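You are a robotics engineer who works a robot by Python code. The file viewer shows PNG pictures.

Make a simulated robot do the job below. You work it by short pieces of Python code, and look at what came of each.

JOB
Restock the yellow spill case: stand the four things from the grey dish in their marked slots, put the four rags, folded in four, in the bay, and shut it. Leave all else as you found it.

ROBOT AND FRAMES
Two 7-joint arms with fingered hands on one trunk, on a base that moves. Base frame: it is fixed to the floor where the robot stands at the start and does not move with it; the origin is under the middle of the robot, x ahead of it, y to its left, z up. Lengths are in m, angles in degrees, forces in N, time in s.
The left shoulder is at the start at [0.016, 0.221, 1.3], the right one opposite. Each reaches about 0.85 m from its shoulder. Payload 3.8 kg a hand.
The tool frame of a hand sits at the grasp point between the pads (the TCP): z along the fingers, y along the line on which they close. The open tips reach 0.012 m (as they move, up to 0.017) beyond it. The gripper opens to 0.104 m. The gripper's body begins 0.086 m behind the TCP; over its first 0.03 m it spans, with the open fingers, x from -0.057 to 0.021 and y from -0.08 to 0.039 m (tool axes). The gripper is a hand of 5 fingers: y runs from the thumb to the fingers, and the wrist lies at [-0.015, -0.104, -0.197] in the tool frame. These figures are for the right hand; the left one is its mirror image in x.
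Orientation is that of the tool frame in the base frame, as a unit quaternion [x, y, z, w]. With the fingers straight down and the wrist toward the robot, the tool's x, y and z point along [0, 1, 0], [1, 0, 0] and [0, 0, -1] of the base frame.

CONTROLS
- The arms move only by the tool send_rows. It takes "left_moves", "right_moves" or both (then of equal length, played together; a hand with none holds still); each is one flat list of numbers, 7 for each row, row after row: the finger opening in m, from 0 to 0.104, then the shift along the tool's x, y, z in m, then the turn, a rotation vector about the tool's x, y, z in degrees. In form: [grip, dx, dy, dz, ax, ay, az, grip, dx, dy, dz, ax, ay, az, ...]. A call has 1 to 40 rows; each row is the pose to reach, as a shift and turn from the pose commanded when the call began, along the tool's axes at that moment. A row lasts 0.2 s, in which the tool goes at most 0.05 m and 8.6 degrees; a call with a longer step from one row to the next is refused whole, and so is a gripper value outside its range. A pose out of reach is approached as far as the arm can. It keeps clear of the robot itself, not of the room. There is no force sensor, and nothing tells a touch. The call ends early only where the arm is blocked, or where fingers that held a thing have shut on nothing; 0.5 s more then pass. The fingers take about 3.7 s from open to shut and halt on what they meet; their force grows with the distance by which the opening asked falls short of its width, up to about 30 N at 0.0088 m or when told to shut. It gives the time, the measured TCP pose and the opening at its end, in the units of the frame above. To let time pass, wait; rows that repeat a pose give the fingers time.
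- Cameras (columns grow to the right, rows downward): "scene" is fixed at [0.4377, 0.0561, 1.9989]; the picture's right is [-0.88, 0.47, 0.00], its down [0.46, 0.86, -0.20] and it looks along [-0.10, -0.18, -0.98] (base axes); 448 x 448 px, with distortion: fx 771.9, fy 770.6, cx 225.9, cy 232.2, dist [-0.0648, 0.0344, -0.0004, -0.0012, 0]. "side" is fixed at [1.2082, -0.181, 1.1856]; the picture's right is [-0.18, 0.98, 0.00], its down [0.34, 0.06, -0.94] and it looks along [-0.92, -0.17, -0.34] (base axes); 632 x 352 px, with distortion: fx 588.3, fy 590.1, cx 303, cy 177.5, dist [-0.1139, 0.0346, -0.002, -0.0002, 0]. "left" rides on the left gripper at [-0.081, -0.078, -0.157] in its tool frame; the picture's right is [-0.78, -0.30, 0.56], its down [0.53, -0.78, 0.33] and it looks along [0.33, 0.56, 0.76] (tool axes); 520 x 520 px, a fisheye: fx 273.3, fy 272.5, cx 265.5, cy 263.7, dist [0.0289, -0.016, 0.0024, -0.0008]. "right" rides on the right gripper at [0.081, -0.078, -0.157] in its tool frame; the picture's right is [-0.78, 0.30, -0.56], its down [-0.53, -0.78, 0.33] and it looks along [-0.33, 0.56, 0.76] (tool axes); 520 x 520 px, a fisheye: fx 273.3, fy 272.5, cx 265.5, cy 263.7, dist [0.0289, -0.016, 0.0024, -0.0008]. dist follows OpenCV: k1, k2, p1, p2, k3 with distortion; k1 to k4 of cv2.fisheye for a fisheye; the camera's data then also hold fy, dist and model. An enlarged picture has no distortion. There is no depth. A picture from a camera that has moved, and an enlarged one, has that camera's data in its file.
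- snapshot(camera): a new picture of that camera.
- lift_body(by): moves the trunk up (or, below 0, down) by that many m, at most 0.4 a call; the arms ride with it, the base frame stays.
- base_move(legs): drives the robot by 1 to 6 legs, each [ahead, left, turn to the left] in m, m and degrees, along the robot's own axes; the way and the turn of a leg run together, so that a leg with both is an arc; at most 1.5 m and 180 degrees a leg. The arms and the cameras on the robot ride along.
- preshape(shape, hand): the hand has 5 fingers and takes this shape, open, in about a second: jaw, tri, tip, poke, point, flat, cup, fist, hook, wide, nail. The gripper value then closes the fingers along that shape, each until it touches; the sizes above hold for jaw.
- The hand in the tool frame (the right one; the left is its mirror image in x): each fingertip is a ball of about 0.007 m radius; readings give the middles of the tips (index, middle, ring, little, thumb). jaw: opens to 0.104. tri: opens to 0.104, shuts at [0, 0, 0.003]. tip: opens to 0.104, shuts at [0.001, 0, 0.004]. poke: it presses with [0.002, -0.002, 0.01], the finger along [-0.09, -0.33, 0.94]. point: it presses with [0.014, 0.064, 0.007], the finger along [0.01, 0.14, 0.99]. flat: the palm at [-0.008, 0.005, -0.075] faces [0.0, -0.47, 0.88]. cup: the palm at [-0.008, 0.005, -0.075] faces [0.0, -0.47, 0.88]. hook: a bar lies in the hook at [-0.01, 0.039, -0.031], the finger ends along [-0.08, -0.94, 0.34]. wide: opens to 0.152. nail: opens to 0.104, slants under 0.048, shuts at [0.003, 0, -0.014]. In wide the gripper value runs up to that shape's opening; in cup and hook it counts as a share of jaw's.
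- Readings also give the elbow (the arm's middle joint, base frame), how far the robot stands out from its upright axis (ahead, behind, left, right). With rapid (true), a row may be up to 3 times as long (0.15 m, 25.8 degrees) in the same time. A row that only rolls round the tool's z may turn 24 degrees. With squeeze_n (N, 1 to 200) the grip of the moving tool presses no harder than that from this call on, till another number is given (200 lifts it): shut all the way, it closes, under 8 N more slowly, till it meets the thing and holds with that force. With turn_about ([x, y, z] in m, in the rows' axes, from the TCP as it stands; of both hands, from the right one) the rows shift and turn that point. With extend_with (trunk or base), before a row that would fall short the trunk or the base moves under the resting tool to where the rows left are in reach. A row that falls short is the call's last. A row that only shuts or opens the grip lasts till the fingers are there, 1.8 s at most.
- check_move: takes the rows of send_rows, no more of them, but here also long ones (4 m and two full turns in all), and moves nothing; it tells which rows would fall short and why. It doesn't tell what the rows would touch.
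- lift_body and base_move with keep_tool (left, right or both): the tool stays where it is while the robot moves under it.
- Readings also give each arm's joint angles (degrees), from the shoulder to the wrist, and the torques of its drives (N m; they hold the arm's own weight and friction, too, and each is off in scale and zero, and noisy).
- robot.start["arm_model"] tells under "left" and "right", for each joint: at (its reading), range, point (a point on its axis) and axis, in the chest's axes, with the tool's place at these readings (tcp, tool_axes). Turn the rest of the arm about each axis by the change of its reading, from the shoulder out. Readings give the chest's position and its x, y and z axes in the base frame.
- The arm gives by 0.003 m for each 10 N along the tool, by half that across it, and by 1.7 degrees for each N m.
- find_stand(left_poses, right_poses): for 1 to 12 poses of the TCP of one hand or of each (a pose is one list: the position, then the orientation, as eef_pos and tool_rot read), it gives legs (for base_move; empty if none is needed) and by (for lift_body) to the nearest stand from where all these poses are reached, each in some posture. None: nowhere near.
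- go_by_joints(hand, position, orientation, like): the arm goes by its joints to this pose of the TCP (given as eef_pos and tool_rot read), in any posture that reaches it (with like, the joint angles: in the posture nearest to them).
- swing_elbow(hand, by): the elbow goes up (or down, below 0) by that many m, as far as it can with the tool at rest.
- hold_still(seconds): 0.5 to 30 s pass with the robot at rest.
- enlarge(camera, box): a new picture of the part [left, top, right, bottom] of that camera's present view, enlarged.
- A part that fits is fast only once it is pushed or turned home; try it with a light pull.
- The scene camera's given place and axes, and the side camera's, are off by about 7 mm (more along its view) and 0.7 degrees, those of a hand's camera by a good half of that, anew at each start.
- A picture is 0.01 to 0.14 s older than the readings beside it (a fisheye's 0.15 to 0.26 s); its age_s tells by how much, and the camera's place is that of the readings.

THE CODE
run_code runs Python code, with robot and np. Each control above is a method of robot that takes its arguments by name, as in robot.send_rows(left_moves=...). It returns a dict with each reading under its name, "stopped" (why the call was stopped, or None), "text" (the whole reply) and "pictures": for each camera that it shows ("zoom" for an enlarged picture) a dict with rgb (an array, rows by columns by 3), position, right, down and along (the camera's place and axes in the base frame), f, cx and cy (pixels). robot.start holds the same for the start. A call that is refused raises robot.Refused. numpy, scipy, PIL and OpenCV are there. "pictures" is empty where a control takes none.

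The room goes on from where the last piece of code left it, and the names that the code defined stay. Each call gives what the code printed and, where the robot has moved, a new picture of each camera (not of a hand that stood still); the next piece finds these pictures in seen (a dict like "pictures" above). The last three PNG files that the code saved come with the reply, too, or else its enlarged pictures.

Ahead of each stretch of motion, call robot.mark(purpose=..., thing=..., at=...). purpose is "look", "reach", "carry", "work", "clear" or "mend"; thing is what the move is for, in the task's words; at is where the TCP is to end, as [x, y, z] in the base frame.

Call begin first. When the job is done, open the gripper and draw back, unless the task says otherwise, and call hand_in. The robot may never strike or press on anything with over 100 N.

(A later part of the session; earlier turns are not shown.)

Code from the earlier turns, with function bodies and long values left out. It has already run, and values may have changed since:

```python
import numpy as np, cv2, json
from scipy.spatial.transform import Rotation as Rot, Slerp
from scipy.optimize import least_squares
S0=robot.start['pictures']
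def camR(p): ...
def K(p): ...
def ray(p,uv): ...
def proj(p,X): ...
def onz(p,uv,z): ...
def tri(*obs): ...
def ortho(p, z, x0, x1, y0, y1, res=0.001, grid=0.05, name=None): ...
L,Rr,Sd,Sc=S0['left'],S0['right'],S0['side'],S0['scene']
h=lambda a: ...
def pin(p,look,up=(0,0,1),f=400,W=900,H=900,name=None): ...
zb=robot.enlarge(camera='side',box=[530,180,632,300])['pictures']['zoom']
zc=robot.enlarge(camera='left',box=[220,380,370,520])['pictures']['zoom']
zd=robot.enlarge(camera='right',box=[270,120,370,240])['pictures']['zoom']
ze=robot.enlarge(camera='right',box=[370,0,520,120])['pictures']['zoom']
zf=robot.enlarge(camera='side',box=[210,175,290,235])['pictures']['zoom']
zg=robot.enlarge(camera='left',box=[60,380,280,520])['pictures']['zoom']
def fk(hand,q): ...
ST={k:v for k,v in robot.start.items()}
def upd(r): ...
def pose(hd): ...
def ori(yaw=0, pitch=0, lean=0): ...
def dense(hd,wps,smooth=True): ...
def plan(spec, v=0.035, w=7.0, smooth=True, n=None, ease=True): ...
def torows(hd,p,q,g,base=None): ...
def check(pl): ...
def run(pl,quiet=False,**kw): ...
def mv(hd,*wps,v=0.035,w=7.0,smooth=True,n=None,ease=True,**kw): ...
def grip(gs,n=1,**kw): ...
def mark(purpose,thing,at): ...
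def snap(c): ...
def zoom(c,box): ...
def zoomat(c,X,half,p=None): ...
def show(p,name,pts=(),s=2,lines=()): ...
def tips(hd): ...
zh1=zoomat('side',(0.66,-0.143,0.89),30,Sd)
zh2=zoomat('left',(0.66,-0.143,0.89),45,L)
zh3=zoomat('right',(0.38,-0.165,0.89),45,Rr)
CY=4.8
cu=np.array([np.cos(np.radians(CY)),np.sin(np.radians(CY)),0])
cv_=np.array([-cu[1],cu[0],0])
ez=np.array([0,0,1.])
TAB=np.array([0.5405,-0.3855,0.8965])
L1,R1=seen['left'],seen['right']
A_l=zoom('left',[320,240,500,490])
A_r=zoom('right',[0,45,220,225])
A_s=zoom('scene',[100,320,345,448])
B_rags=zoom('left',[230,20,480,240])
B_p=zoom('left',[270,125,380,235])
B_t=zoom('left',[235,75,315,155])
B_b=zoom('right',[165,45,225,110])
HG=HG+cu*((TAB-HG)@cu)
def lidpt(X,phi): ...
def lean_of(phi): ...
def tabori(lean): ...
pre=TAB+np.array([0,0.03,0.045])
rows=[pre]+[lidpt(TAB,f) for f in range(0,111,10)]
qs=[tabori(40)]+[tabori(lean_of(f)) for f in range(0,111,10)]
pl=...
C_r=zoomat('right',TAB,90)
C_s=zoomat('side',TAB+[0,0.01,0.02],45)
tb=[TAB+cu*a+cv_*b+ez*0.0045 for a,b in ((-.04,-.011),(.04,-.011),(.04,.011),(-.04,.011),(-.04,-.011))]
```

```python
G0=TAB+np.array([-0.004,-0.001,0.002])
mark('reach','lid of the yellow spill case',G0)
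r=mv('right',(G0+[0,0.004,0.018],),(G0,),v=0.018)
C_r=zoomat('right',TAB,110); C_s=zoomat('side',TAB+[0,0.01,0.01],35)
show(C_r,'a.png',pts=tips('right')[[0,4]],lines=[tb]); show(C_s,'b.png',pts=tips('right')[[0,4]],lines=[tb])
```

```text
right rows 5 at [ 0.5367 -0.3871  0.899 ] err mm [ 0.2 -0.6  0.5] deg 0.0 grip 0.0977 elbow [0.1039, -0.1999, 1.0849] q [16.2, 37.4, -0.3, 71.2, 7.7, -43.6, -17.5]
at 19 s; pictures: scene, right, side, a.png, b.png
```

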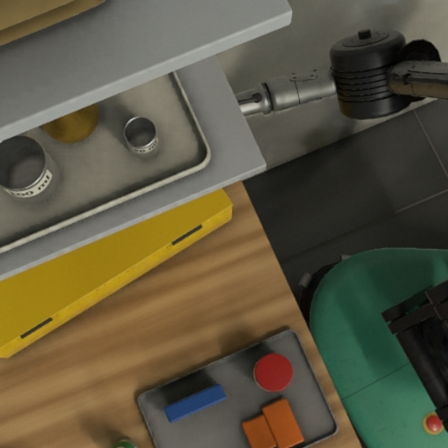

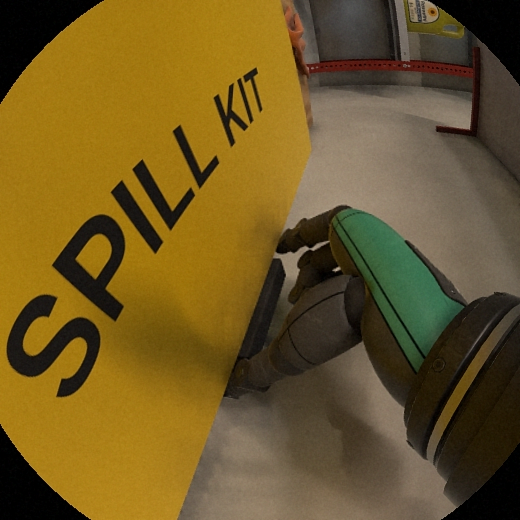

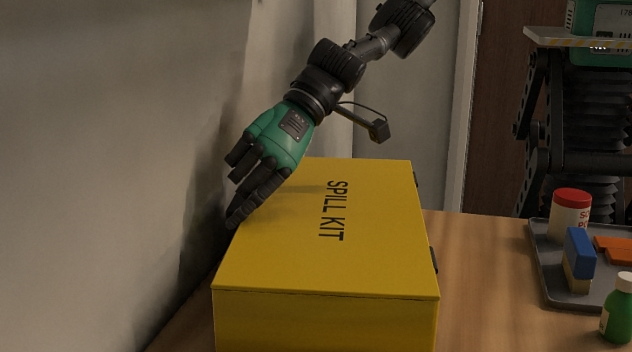

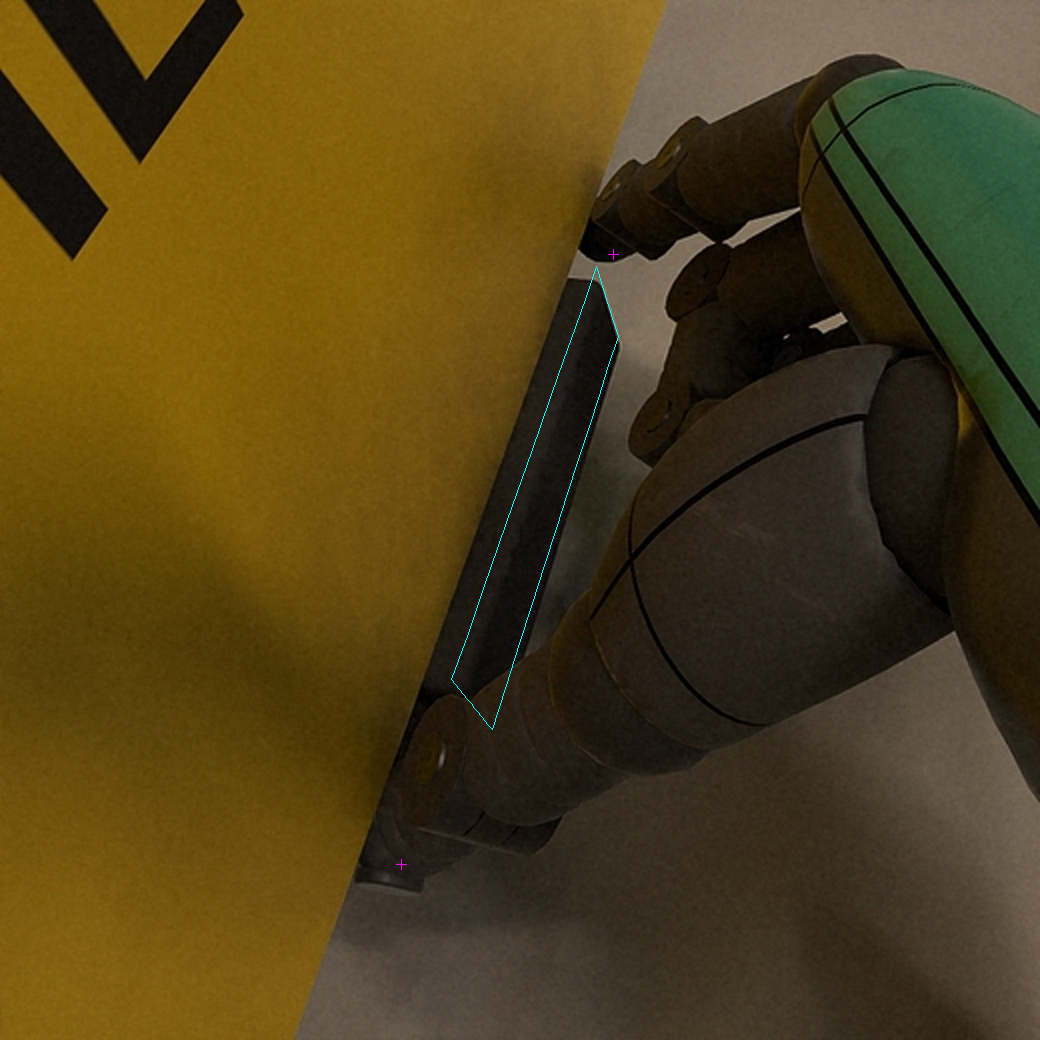

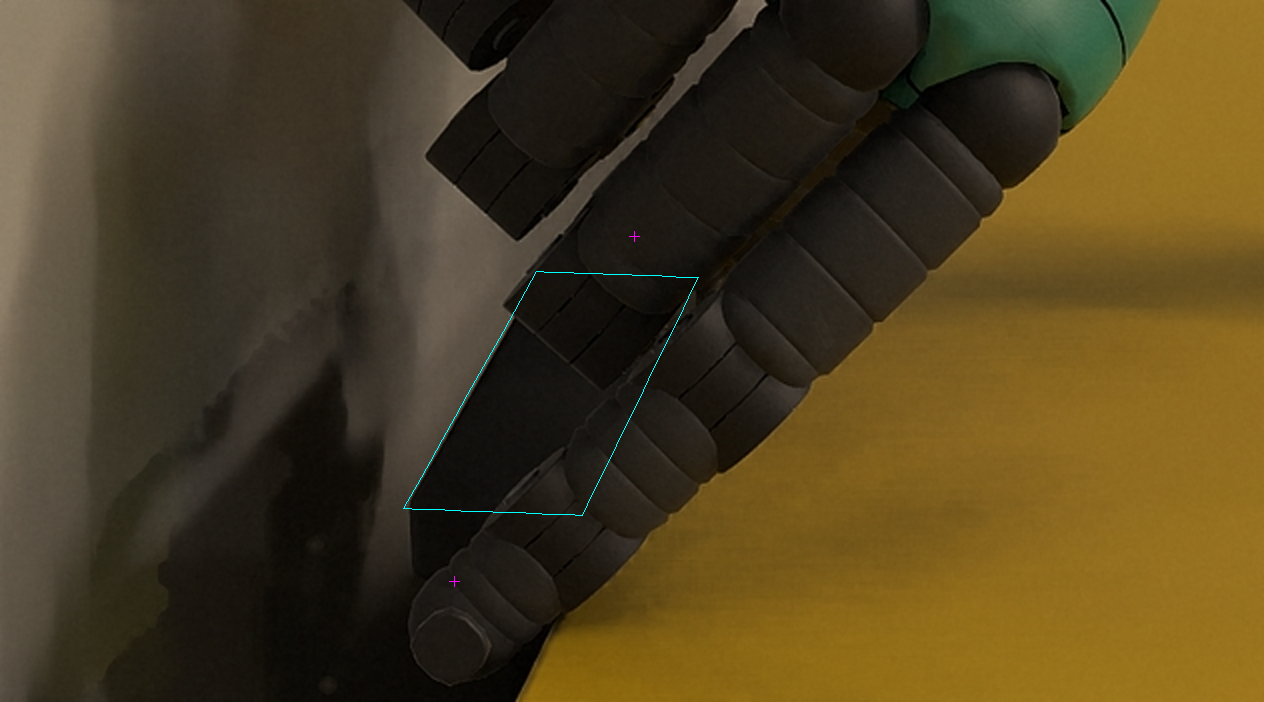

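```python
G0=pose('right')[0]+np.array([0.001,0.001,0.0015])
mark('work','lid of the yellow spill case',G0)
r=mv('right',(G0,None,0.088),n=2)
r=grip({'right':0.0},squeeze_n=22)
print(ST['right_fingertips'],ST['right_joint torques'])
C_r=zoomat('right',TAB,110); C_s=zoomat('side',TAB+[0,0.01,0.01],35)
show(C_r,'a.png',pts=tips('right')[[0,4]],lines=[tb],s=1); show(C_s,'b.png',pts=tips('right')[[0,4]],lines=[tb])
```

```text
right rows 2 at [ 0.5364 -0.3857  0.8998] err mm [-1.3  0.4 -0.7] deg 0.0 grip 0.0924 elbow [0.1039, -0.1999, 1.0849] q [16.2, 37.4, -0.3, 71.4, 7.6, -43.9, -17.4]
{'right': 0.0886}
[[-0.0002, 0.042, 0.0057], [-0.0093, -0.0035, -0.0546], [-0.0245, -0.0062, -0.0637], [-0.0358, -0.0069, -0.068], [0.0, -0.0468, 0.0045]] [9.98, 6.88, 4.55, 8.5, -0.24, 1.31, 0.07]
at 21 s; pictures: scene, right, side, a.png, b.png
```

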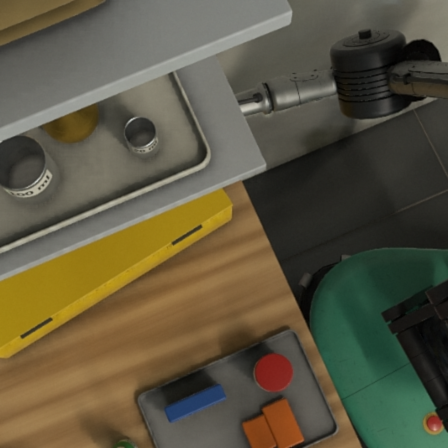

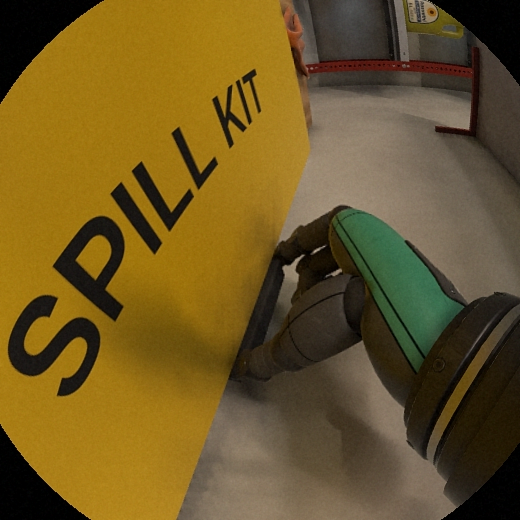

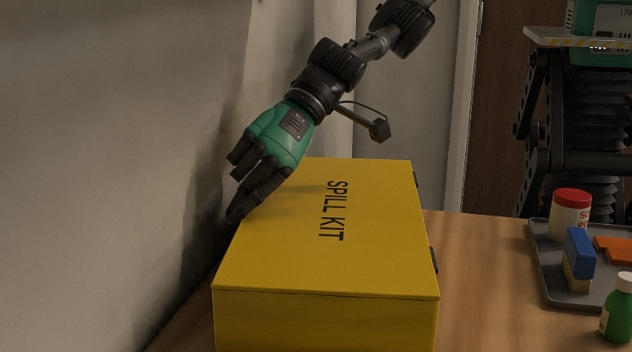

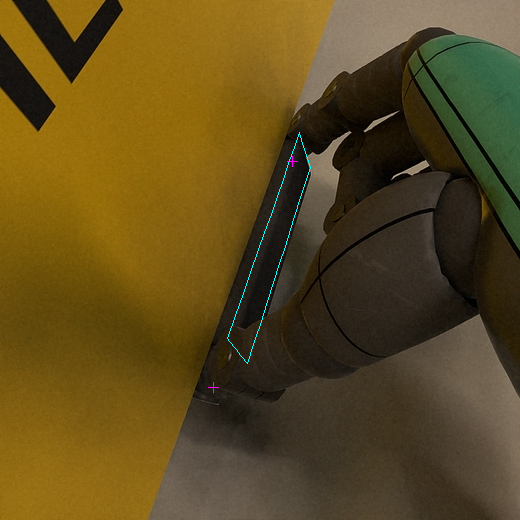

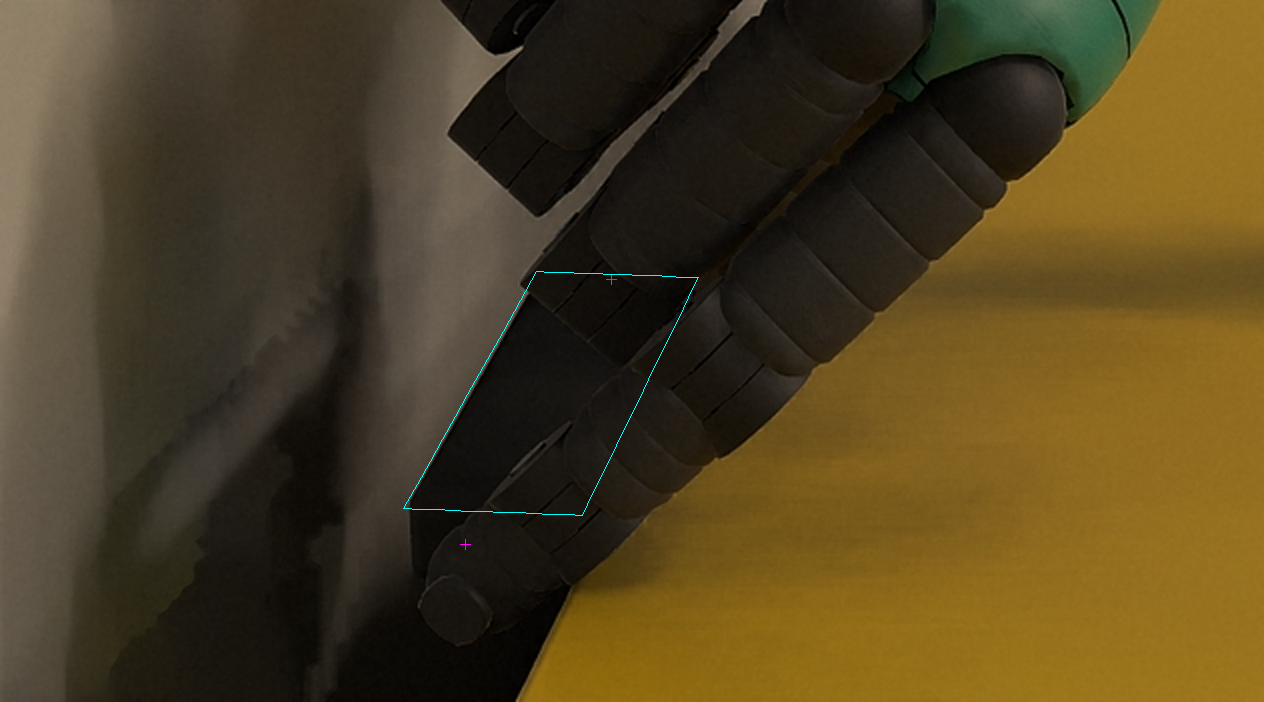

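```python
p0,R0=pose('right'); PIV=np.array([0,0,0.003]); PT=p0+R0.apply(PIV)
HGt=HG+np.array([0,0,0.003])
def lidpose(phi):
    R=tabori(lean_of(phi)); X=HGt+Rot.from_rotvec(-cu*np.radians(phi)).apply(PT-HGt)
    return X-R.apply(PIV),R
def arc(phis,g=0.0):
    P=[lidpose(f) for f in phis]
    return {'right':(np.array([p for p,_ in P]),Rot.concatenate([q for _,q in P]),np.full(len(P),g))}
mark('work','lid of the yellow spill case',lidpose(35)[0])
r=run(arc([1,3,6,10,15,20,25,30,33,35]))
print(ST['right_fingertips'],ST['right_joint torques'])
```

```text
right rows 10 at [ 0.5328 -0.3423  1.0305] err mm [ 0.4  0.  -1.3] deg 0.1 grip 0.088 elbow [0.092, -0.2029, 1.0831] q [13.3, 38.3, -3.1, 95.5, -13.3, -62.0, -13.4]
[[0.0, 0.0422, 0.0044], [-0.0095, -0.0021, -0.0588], [-0.0249, -0.0038, -0.0656], [-0.0366, -0.0063, -0.0708], [0.0013, -0.0469, 0.0036]] [11.4, 6.13, 5.55, 8.59, -1.08, 1.59, 0.0]
at 23 s; pictures: scene, right, side
```

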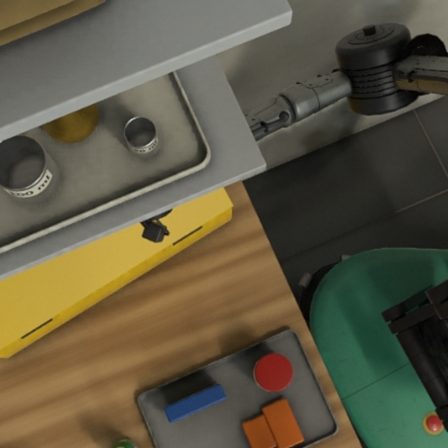

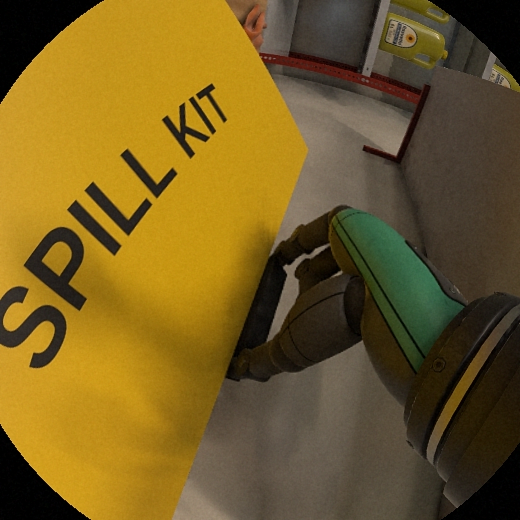

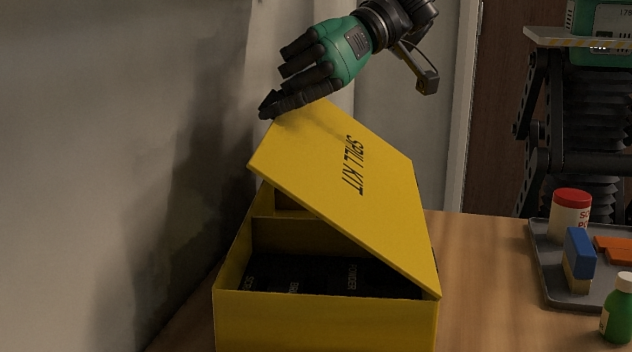

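```python
R2=seen['right']
print('bracket corner',tri((R2,(401,161)),(ze,(188,231)),(R1,(475,79))))
print('bracket front',tri((R2,(430,85)),(ze,(117,65))))
def lean_of(phi): return np.interp(phi,[0,30,35,50,65,100,125],[40,58,60,73,81,85,88])
mark('work','lid of the yellow spill case',lidpose(96)[0])
r=run(arc([37,41,46,52,58,64,70,76,82,87,91,94,96]))
print(ST['right_fingertips'],ST['right_joint torques'])
```

```text
bracket corner (array([ 1.1874, -0.4744,  1.2548]), array([0.0024, 0.001 , 0.0033]))
bracket front (array([ 1.1974, -0.2387,  1.2525]), array([0.0027, 0.0027]))
right rows 13 at [ 0.5172 -0.1269  1.1267] err mm [ 2.9 -0.1  0.1] deg 0.2 grip 0.0887 elbow [0.141, -0.1199, 1.0541] q [22.8, 22.4, -30.7, 108.2, -51.8, -88.1, -20.4]
[[0.0024, 0.0419, 0.0059], [-0.0095, -0.0021, -0.0588], [-0.0249, -0.0038, -0.0656], [-0.0366, -0.0063, -0.0708], [0.0024, -0.0468, 0.0054]] [14.48, 0.99, 4.97, 10.51, -3.64, 1.29, -0.3]
at 26 s; pictures: scene, right, side
```

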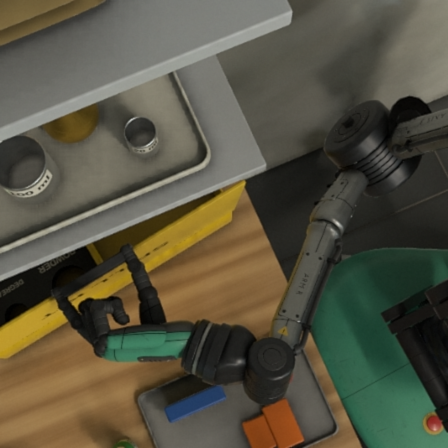

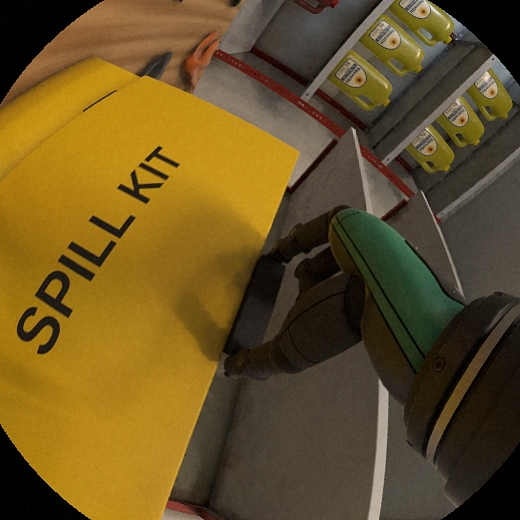

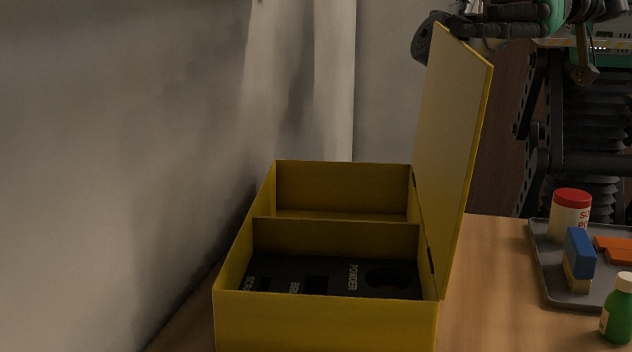

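```python
ref=zoom('side',[200,240,320,352])
def shift(a,b):
    ga=cv2.cvtColor(a['rgb'],cv2.COLOR_RGB2GRAY).astype(np.float32); gb=cv2.cvtColor(b['rgb'],cv2.COLOR_RGB2GRAY).astype(np.float32)
    return np.round(cv2.phaseCorrelate(ga,gb)[0],2)
mark('work','lid of the yellow spill case',lidpose(106)[0])
r=run(arc([98,100,102,103]))
z_=zoom('side',[200,240,320,352]); print(shift(ref,z_),ST['right_fingertips'],ST['right_joint torques'])
```

```text
right rows 4 at [ 0.5122 -0.099   1.122 ] err mm [ 0.2 -0.1  0.4] deg 0.5 grip 0.0889 elbow [0.1451, -0.1089, 1.0519] q [23.8, 20.5, -35.0, 107.1, -55.0, -90.8, -19.7]
[ 6.9  -1.53] [[0.0018, 0.0428, 0.0059], [-0.0095, -0.0021, -0.0588], [-0.0249, -0.0038, -0.0656], [-0.0366, -0.0063, -0.0708], [0.0024, -0.0468, 0.0054]] [14.06, 0.04, 5.02, 11.12, -3.5, 1.08, -0.28]
at 27 s; pictures: scene, right, side, 052_zoom.png, 054_zoom.png
```

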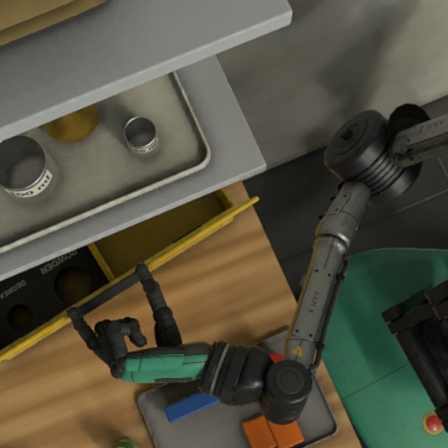

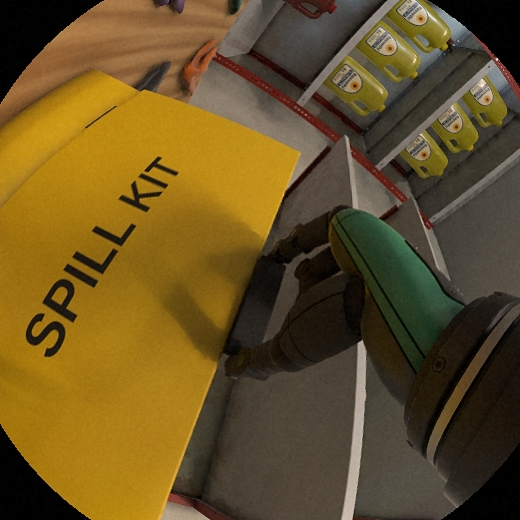

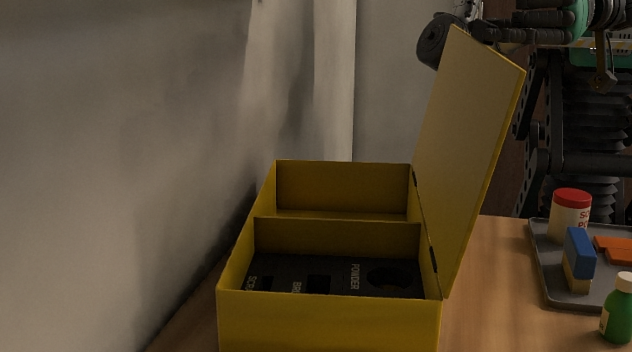

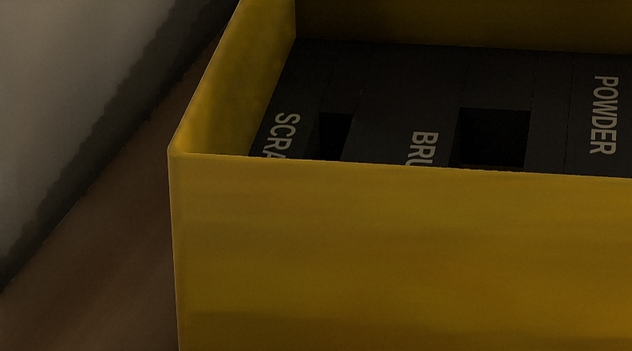

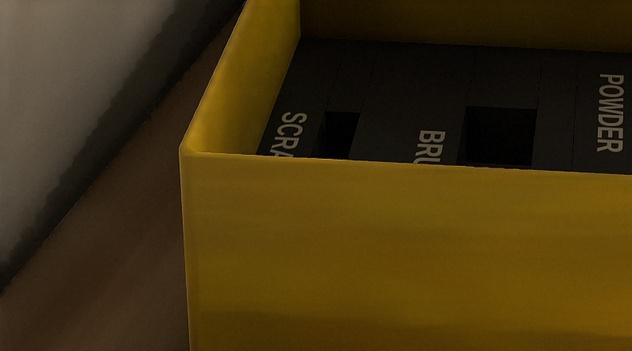

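```python
ref=z_
mark('work','lid of the yellow spill case',lidpose(110)[0])
r=run(arc([105,107,109,110]))
z_=zoom('side',[200,240,320,352]); print(shift(ref,z_),ST['right_fingertips'],ST['right_joint torques'])
```

```text
right rows 4 at [ 0.5098 -0.074   1.1152] err mm [ 0.1 -2.2  2. ] deg 0.3 grip 0.089 elbow [0.1499, -0.0919, 1.049] q [24.6, 17.2, -37.9, 104.4, -58.7, -92.7, -18.7]
[ 10.77 -17.85] [[0.0001, 0.043, 0.0056], [-0.0095, -0.0021, -0.0588], [-0.0249, -0.0038, -0.0656], [-0.0366, -0.0063, -0.0708], [-0.0003, -0.0459, 0.0052]] [10.97, -2.15, 2.14, 9.11, -2.05, 0.71, -0.11]
at 29 s; pictures: scene, right, side, 057_zoom.png
```

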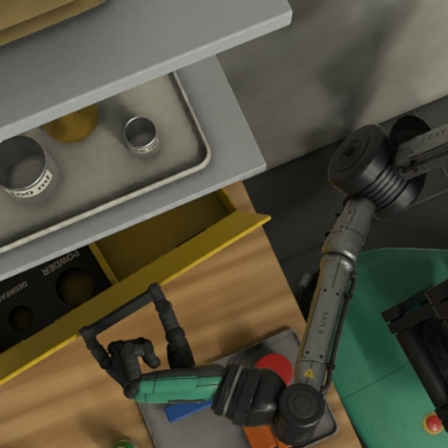

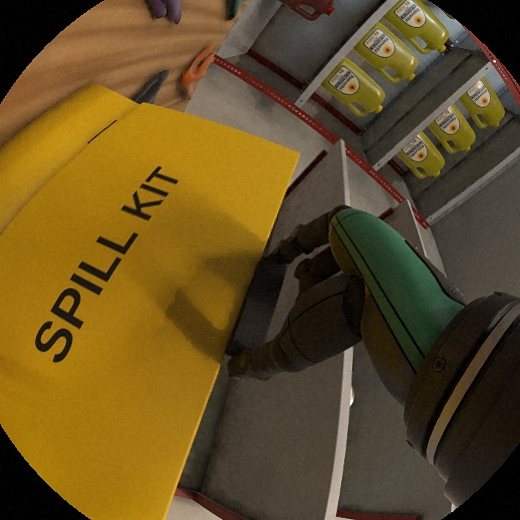

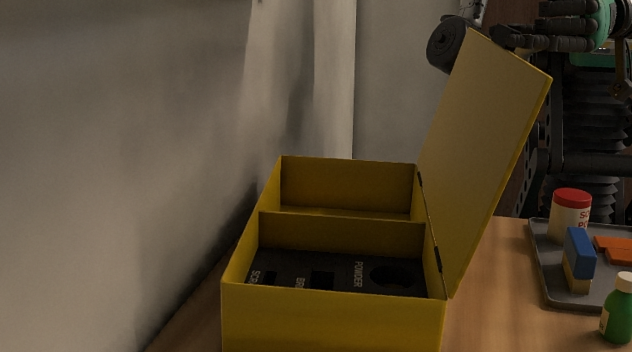

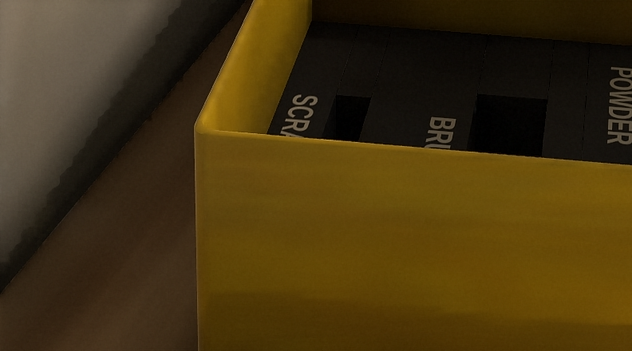

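```python
p1,Q1=lidpose(105)
mark('work','lid of the yellow spill case',p1)
r=run(arc([109,107.5,106,105,105]))
z_=zoom('side',[200,240,320,352]); print(shift(ref,z_))
mark('clear','lid of the yellow spill case',p1+[0,0.05,0])
r=grip({'right':0.104})
TABOPEN=pose('right')
r=mv('right',(pose('right')[0]+np.array([-0.004,0.05,0.0]),),v=0.02)
```

```text
right rows 5 at [ 0.511  -0.0878  1.1187] err mm [-0.3  3.2 -0.8] deg 0.2 grip 0.089 elbow [0.1471, -0.101, 1.0501] q [24.0, 18.8, -35.9, 106.0, -56.5, -91.5, -19.1]
[ 8.9  -2.39]
{'right': 0.098}
right rows 4 at [ 0.5057 -0.0382  1.1182] err mm [-0.4 -0.5  0. ] deg 0.1 grip 0.098 elbow [0.1579, -0.068, 1.048] q [26.1, 12.5, -40.3, 102.8, -60.7, -95.2, -19.9]
at 33 s; pictures: scene, right, side, 060_zoom.png
```

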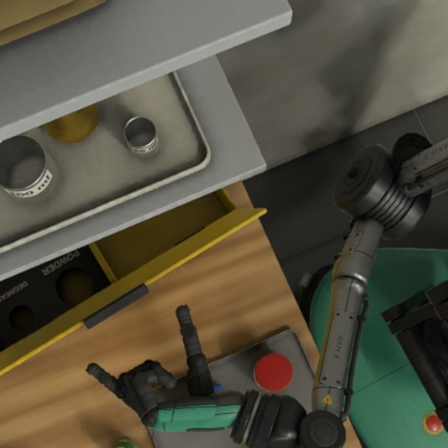

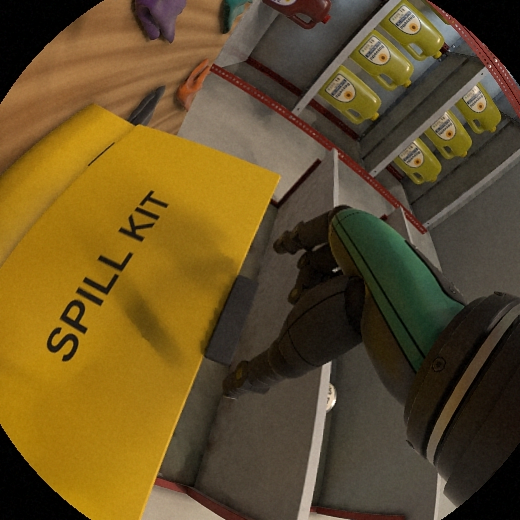

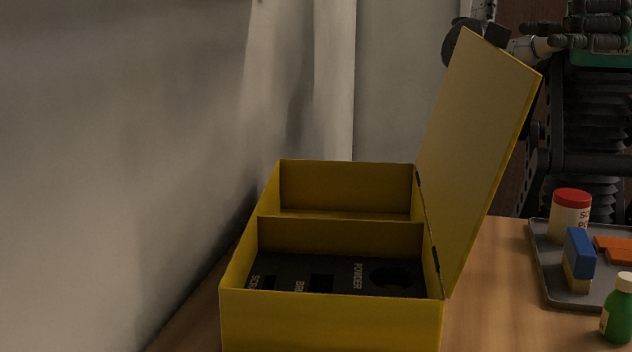

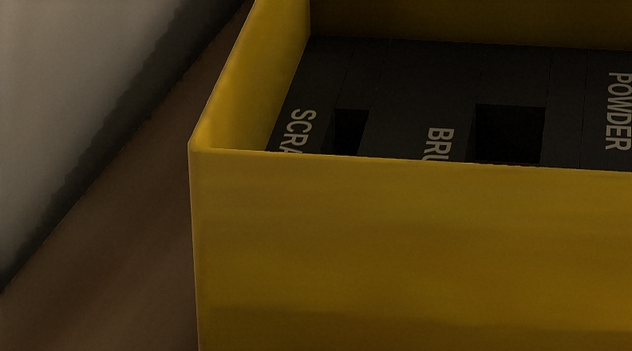

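```python
def gam(p,g=0.55):
    q=dict(p); q['rgb']=(255*(p['rgb']/255.)**g).astype(np.uint8); return q
D_s=zoom('side',[205,150,465,310]); D_c=zoom('scene',[0,230,130,360]); D_c2=zoom('scene',[80,170,280,330]); D_s2=zoom('side',[230,235,440,305])
show(gam(D_s),'a.png'); show(gam(D_c),'b.png'); show(gam(D_s2),'c.png')
```

```text
at 33 s; pictures: a.png, b.png, c.png
```

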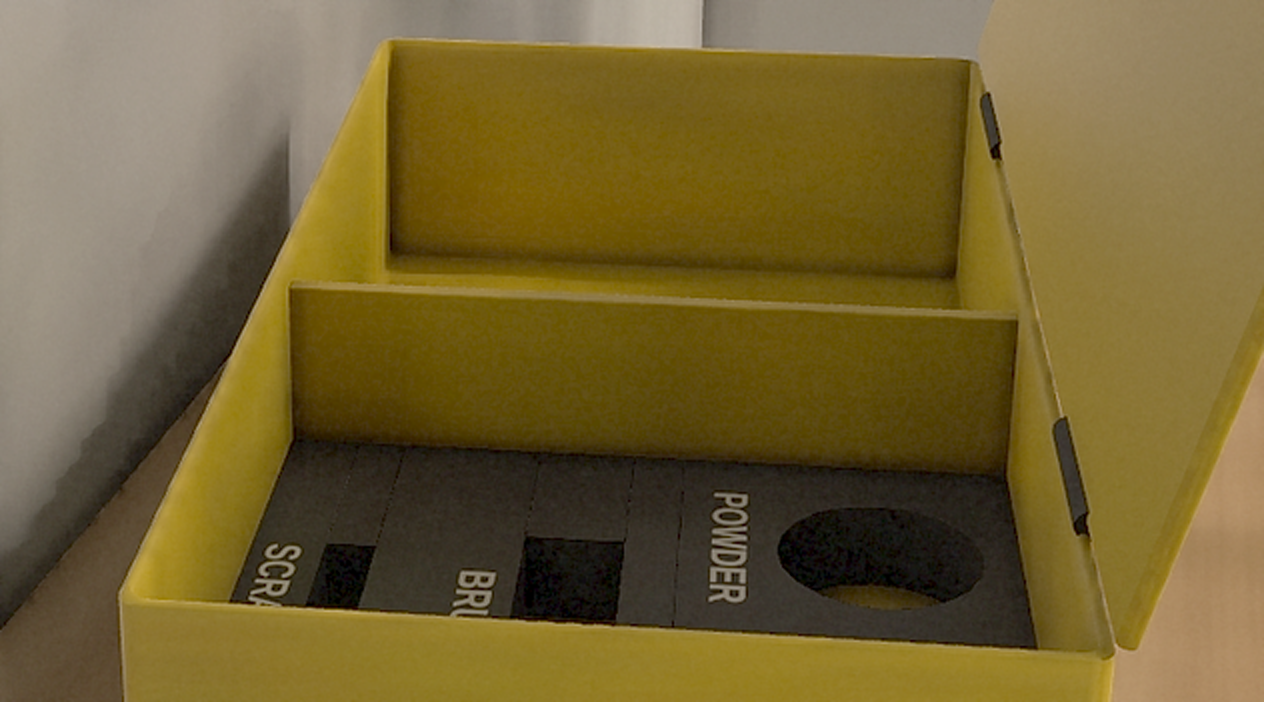

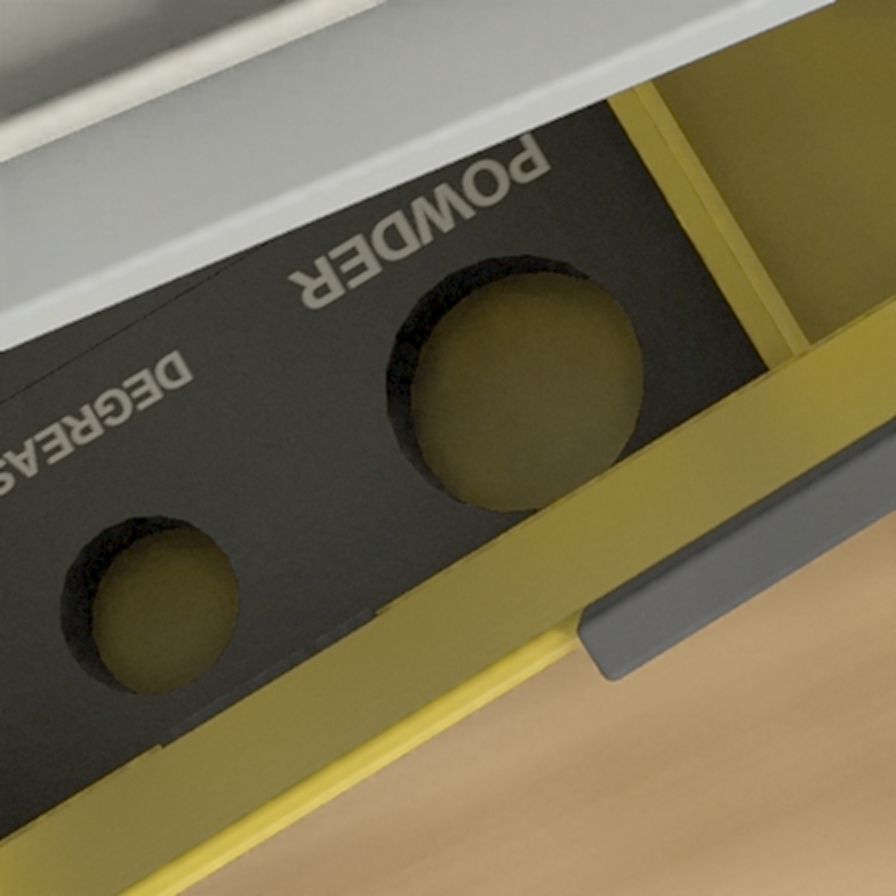

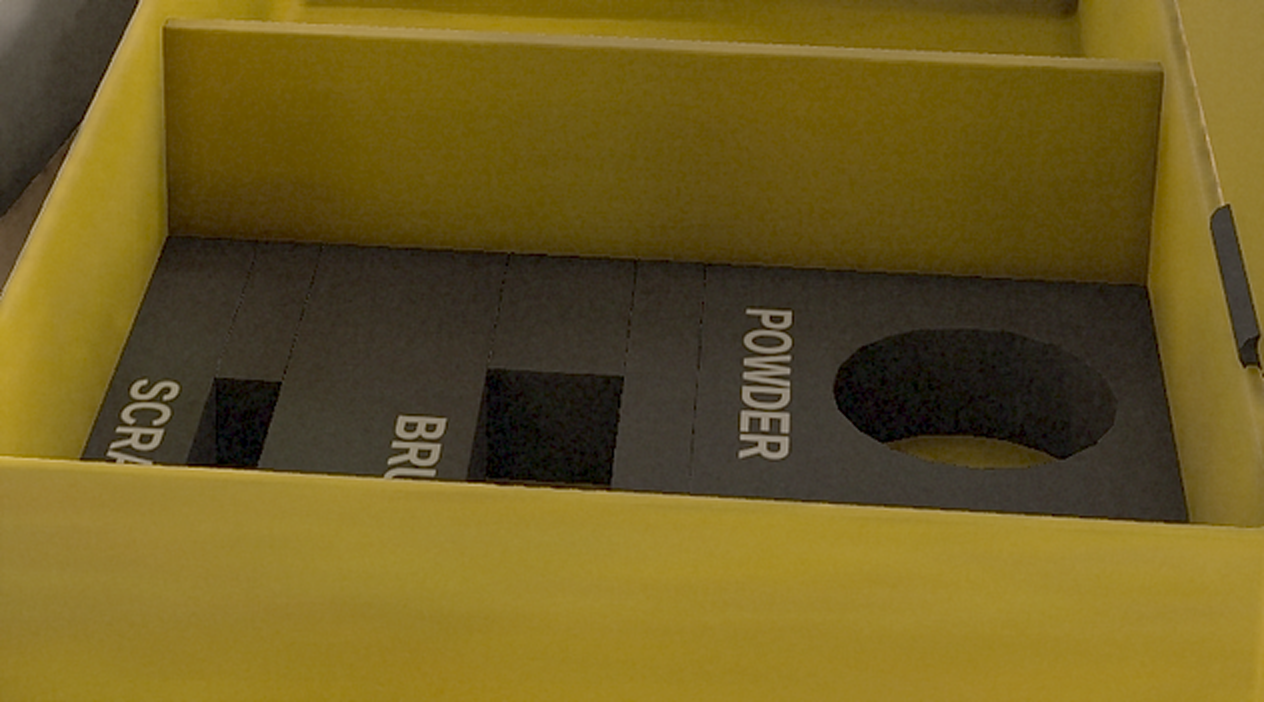

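```python
def camname(p):
    if np.allclose(p['position'],S0['scene']['position'],atol=1e-3): return 'scene'
    if np.allclose(p['position'],S0['side']['position'],atol=1e-3): return 'side'
    return p['cam']
for p in (L,L1,zc,zg,zh2,A_l,B_rags,B_p,B_t): p['cam']='left'
for p in (Rr,R1,R2,zd,ze,zh3,A_r,B_b,C_r): p['cam']='right'
_snap,_zoom=snap,zoom
def snap(c):
    p=robot.snapshot(camera=c)['pictures'][c]; p['cam']=c; return p
def zoom(c,box):
    p=robot.enlarge(camera=c,box=[int(round(b)) for b in box])['pictures']['zoom']; p['cam']=c; return p
CAMS=['scene','side','left','right']; CAL={c:np.zeros(6) for c in CAMS}
def cal(p,C=None):
    if p.get('cal'): return p
    x=(C or CAL)[camname(p)]; R=camR(p); R2_=R@Rot.from_rotvec(x[:3]).as_matrix()
    q=dict(p); q['position']=p['position']+R@x[3:]; q['right'],q['down'],q['along']=R2_.T; q['cal']=True; q['cam']=camname(p); return q
TR=[
[(L,h((653,404))),(Rr,h((473,95))),(Sd,h((879,595))),(B_rags,h((418,684))),(zh1,(343,337)),(zh2,(119,104))],
[(L,h((867,235))),(Rr,h((645,222))),(Sd,h((422,570))),(B_rags,h((793,386)))],
[(L,h((996,940))),(zh3,(164,451)),(Sd,h((822,321)))],
[(Rr,h((580,565))),(Sd,h((546,312)))],
[(B_rags,h((417,367))),(Rr,h((690,208))),(L,h((705,104)))],
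[(A_l,h((240,629))),(A_r,h((117,678))),(zc,(117,453))],
[(A_l,h((277,471))),(A_r,h((502,723))),(A_s,h((745,802))),(zc,(155,304))],
[(A_l,h((250,396))),(A_r,h((578,700))),(zc,(143,233))],
[(A_l,h((389,454))),(A_r,h((644,828))),(A_s,h((677,644))),(zb,(503,161))],
[(A_l,h((239,335))),(A_r,h((657,696))),(zc,(143,170))],
[(A_l,h((307,317))),(A_s,h((520,739))),(zc,(197,155)),(zb,(546,219))],
[(A_l,h((371,292))),(A_r,h((826,754))),(A_s,h((459,645))),(zb,(474,138))],
[(A_l,h((409,282))),(A_r,h((861,785))),(A_s,h((440,594))),(zb,(420,135))],
[(A_l,h((293,153))),(A_r,h((913,714))),(A_s,h((258,735))),(zb,(510,217))],
[(A_l,h((325,141))),(A_r,h((941,738))),(A_s,h((236,682))),(zb,(448,214))],
[(A_l,h((487,477))),(A_r,h((725,789))),(A_s,h((635,551))),(zb,(436,43))],
[(A_l,h((215,56))),(B_b,(317,186)),(A_s,h((72,858))),(zb,(603,277))],
[(R2,(401,161)),(ze,(188,231)),(R1,(475,79))],
[(zf,(249,77)),(zd,(252,321))],[(zf,(174,213)),(zd,(274,196))],
[(D_s2,h((975,396))),(D_c,h((515,383)))],
[(D_s2,h((748,311))),(D_c,h((532,138)))],
[(B_p,h((742,151))),(B_rags,h((237,730))),(L,h((555,381))),(Rr,h((445,91)))],
[(B_p,h((104,823))),(B_b,(346,65))],
]
# known points (told fingertips) seen in pictures
pp0=np.array([0.5406,-0.3561,0.9414]); 
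KP=[]
def BA(verbose=True):
    n=len(TR); X0=np.array([tri(*t)[0] for t in TR])
    sig={'scene':(0.7,0.007),'side':(0.7,0.007),'left':(0.4,0.004),'right':(0.4,0.004)}
    def rays(C): return
    loc=[[(camname(p),camR(p),p['position'],camR(p).T@ray(p,uv),p['f']) for p,uv in t] for t in TR]
    lock=[(camname(p),camR(p),p['position'],camR(p).T@ray(p,uv),X,s) for p,uv,X,s in KP]
    def res(x):
        C={c:x[6*i:6*i+6] for i,c in enumerate(CAMS)}; M={c:Rot.from_rotvec(C[c][:3]).as_matrix() for c in CAMS}; X=x[24:].reshape(-1,3); r=[]
        for c in CAMS: r+=list(C[c][:3]/np.radians(sig[c][0]*0.7))+list(C[c][3:]/(sig[c][1]*0.7))
        for t,Xi in zip(loc,X):
            for c,R,pos,d,f in t:
                o=pos+R@C[c][3:]; dd=R@M[c]@d; e=np.cross(Xi-o,dd); dist=np.linalg.norm(Xi-o)
                r+=list(e/np.hypot(0.001,dist*1.0/f))
        for c,R,pos,d,Xk,s in lock:
            o=pos+R@C[c][3:]; dd=R@M[c]@d; r+=list(np.cross(Xk-o,dd)/s)
        return np.array(r)
    s=least_squares(res,np.r_[np.zeros(24),X0.ravel()],loss='soft_l1',x_scale=0.01)
    for i,c in enumerate(CAMS): CAL[c]=s.x[6*i:6*i+6]; print(c,np.degrees(CAL[c][:3]).round(2),(CAL[c][3:]*1000).round(1))
    if verbose:
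        for t in TR: X,e=tri(*[(cal(p),uv) for p,uv in t]); print(X,(e*1000).round(1))
        for p,uv,X,sg in KP: q=cal(p); print('kp',camname(p),round(np.linalg.norm(np.cross(X-q['position'],ray(q,uv)))*1000,1))
E_c=zoomat('scene',tips('right')[[0,4]].mean(0),65); E_r=zoomat('right',pose('right')[0],110); E_l=zoom('left',[190,200,350,420])
show(gam(E_c),'a.png',pts=tips('right')[[0,4]]); show(gam(E_r),'b.png',pts=tips('right')[[0,4]]); show(gam(E_l),'c.png',pts=tips('left'))
E_tr,E_tl=tips('right'),tips('left')
```

```text
at 33 s; pictures: a.png, b.png, c.png
```

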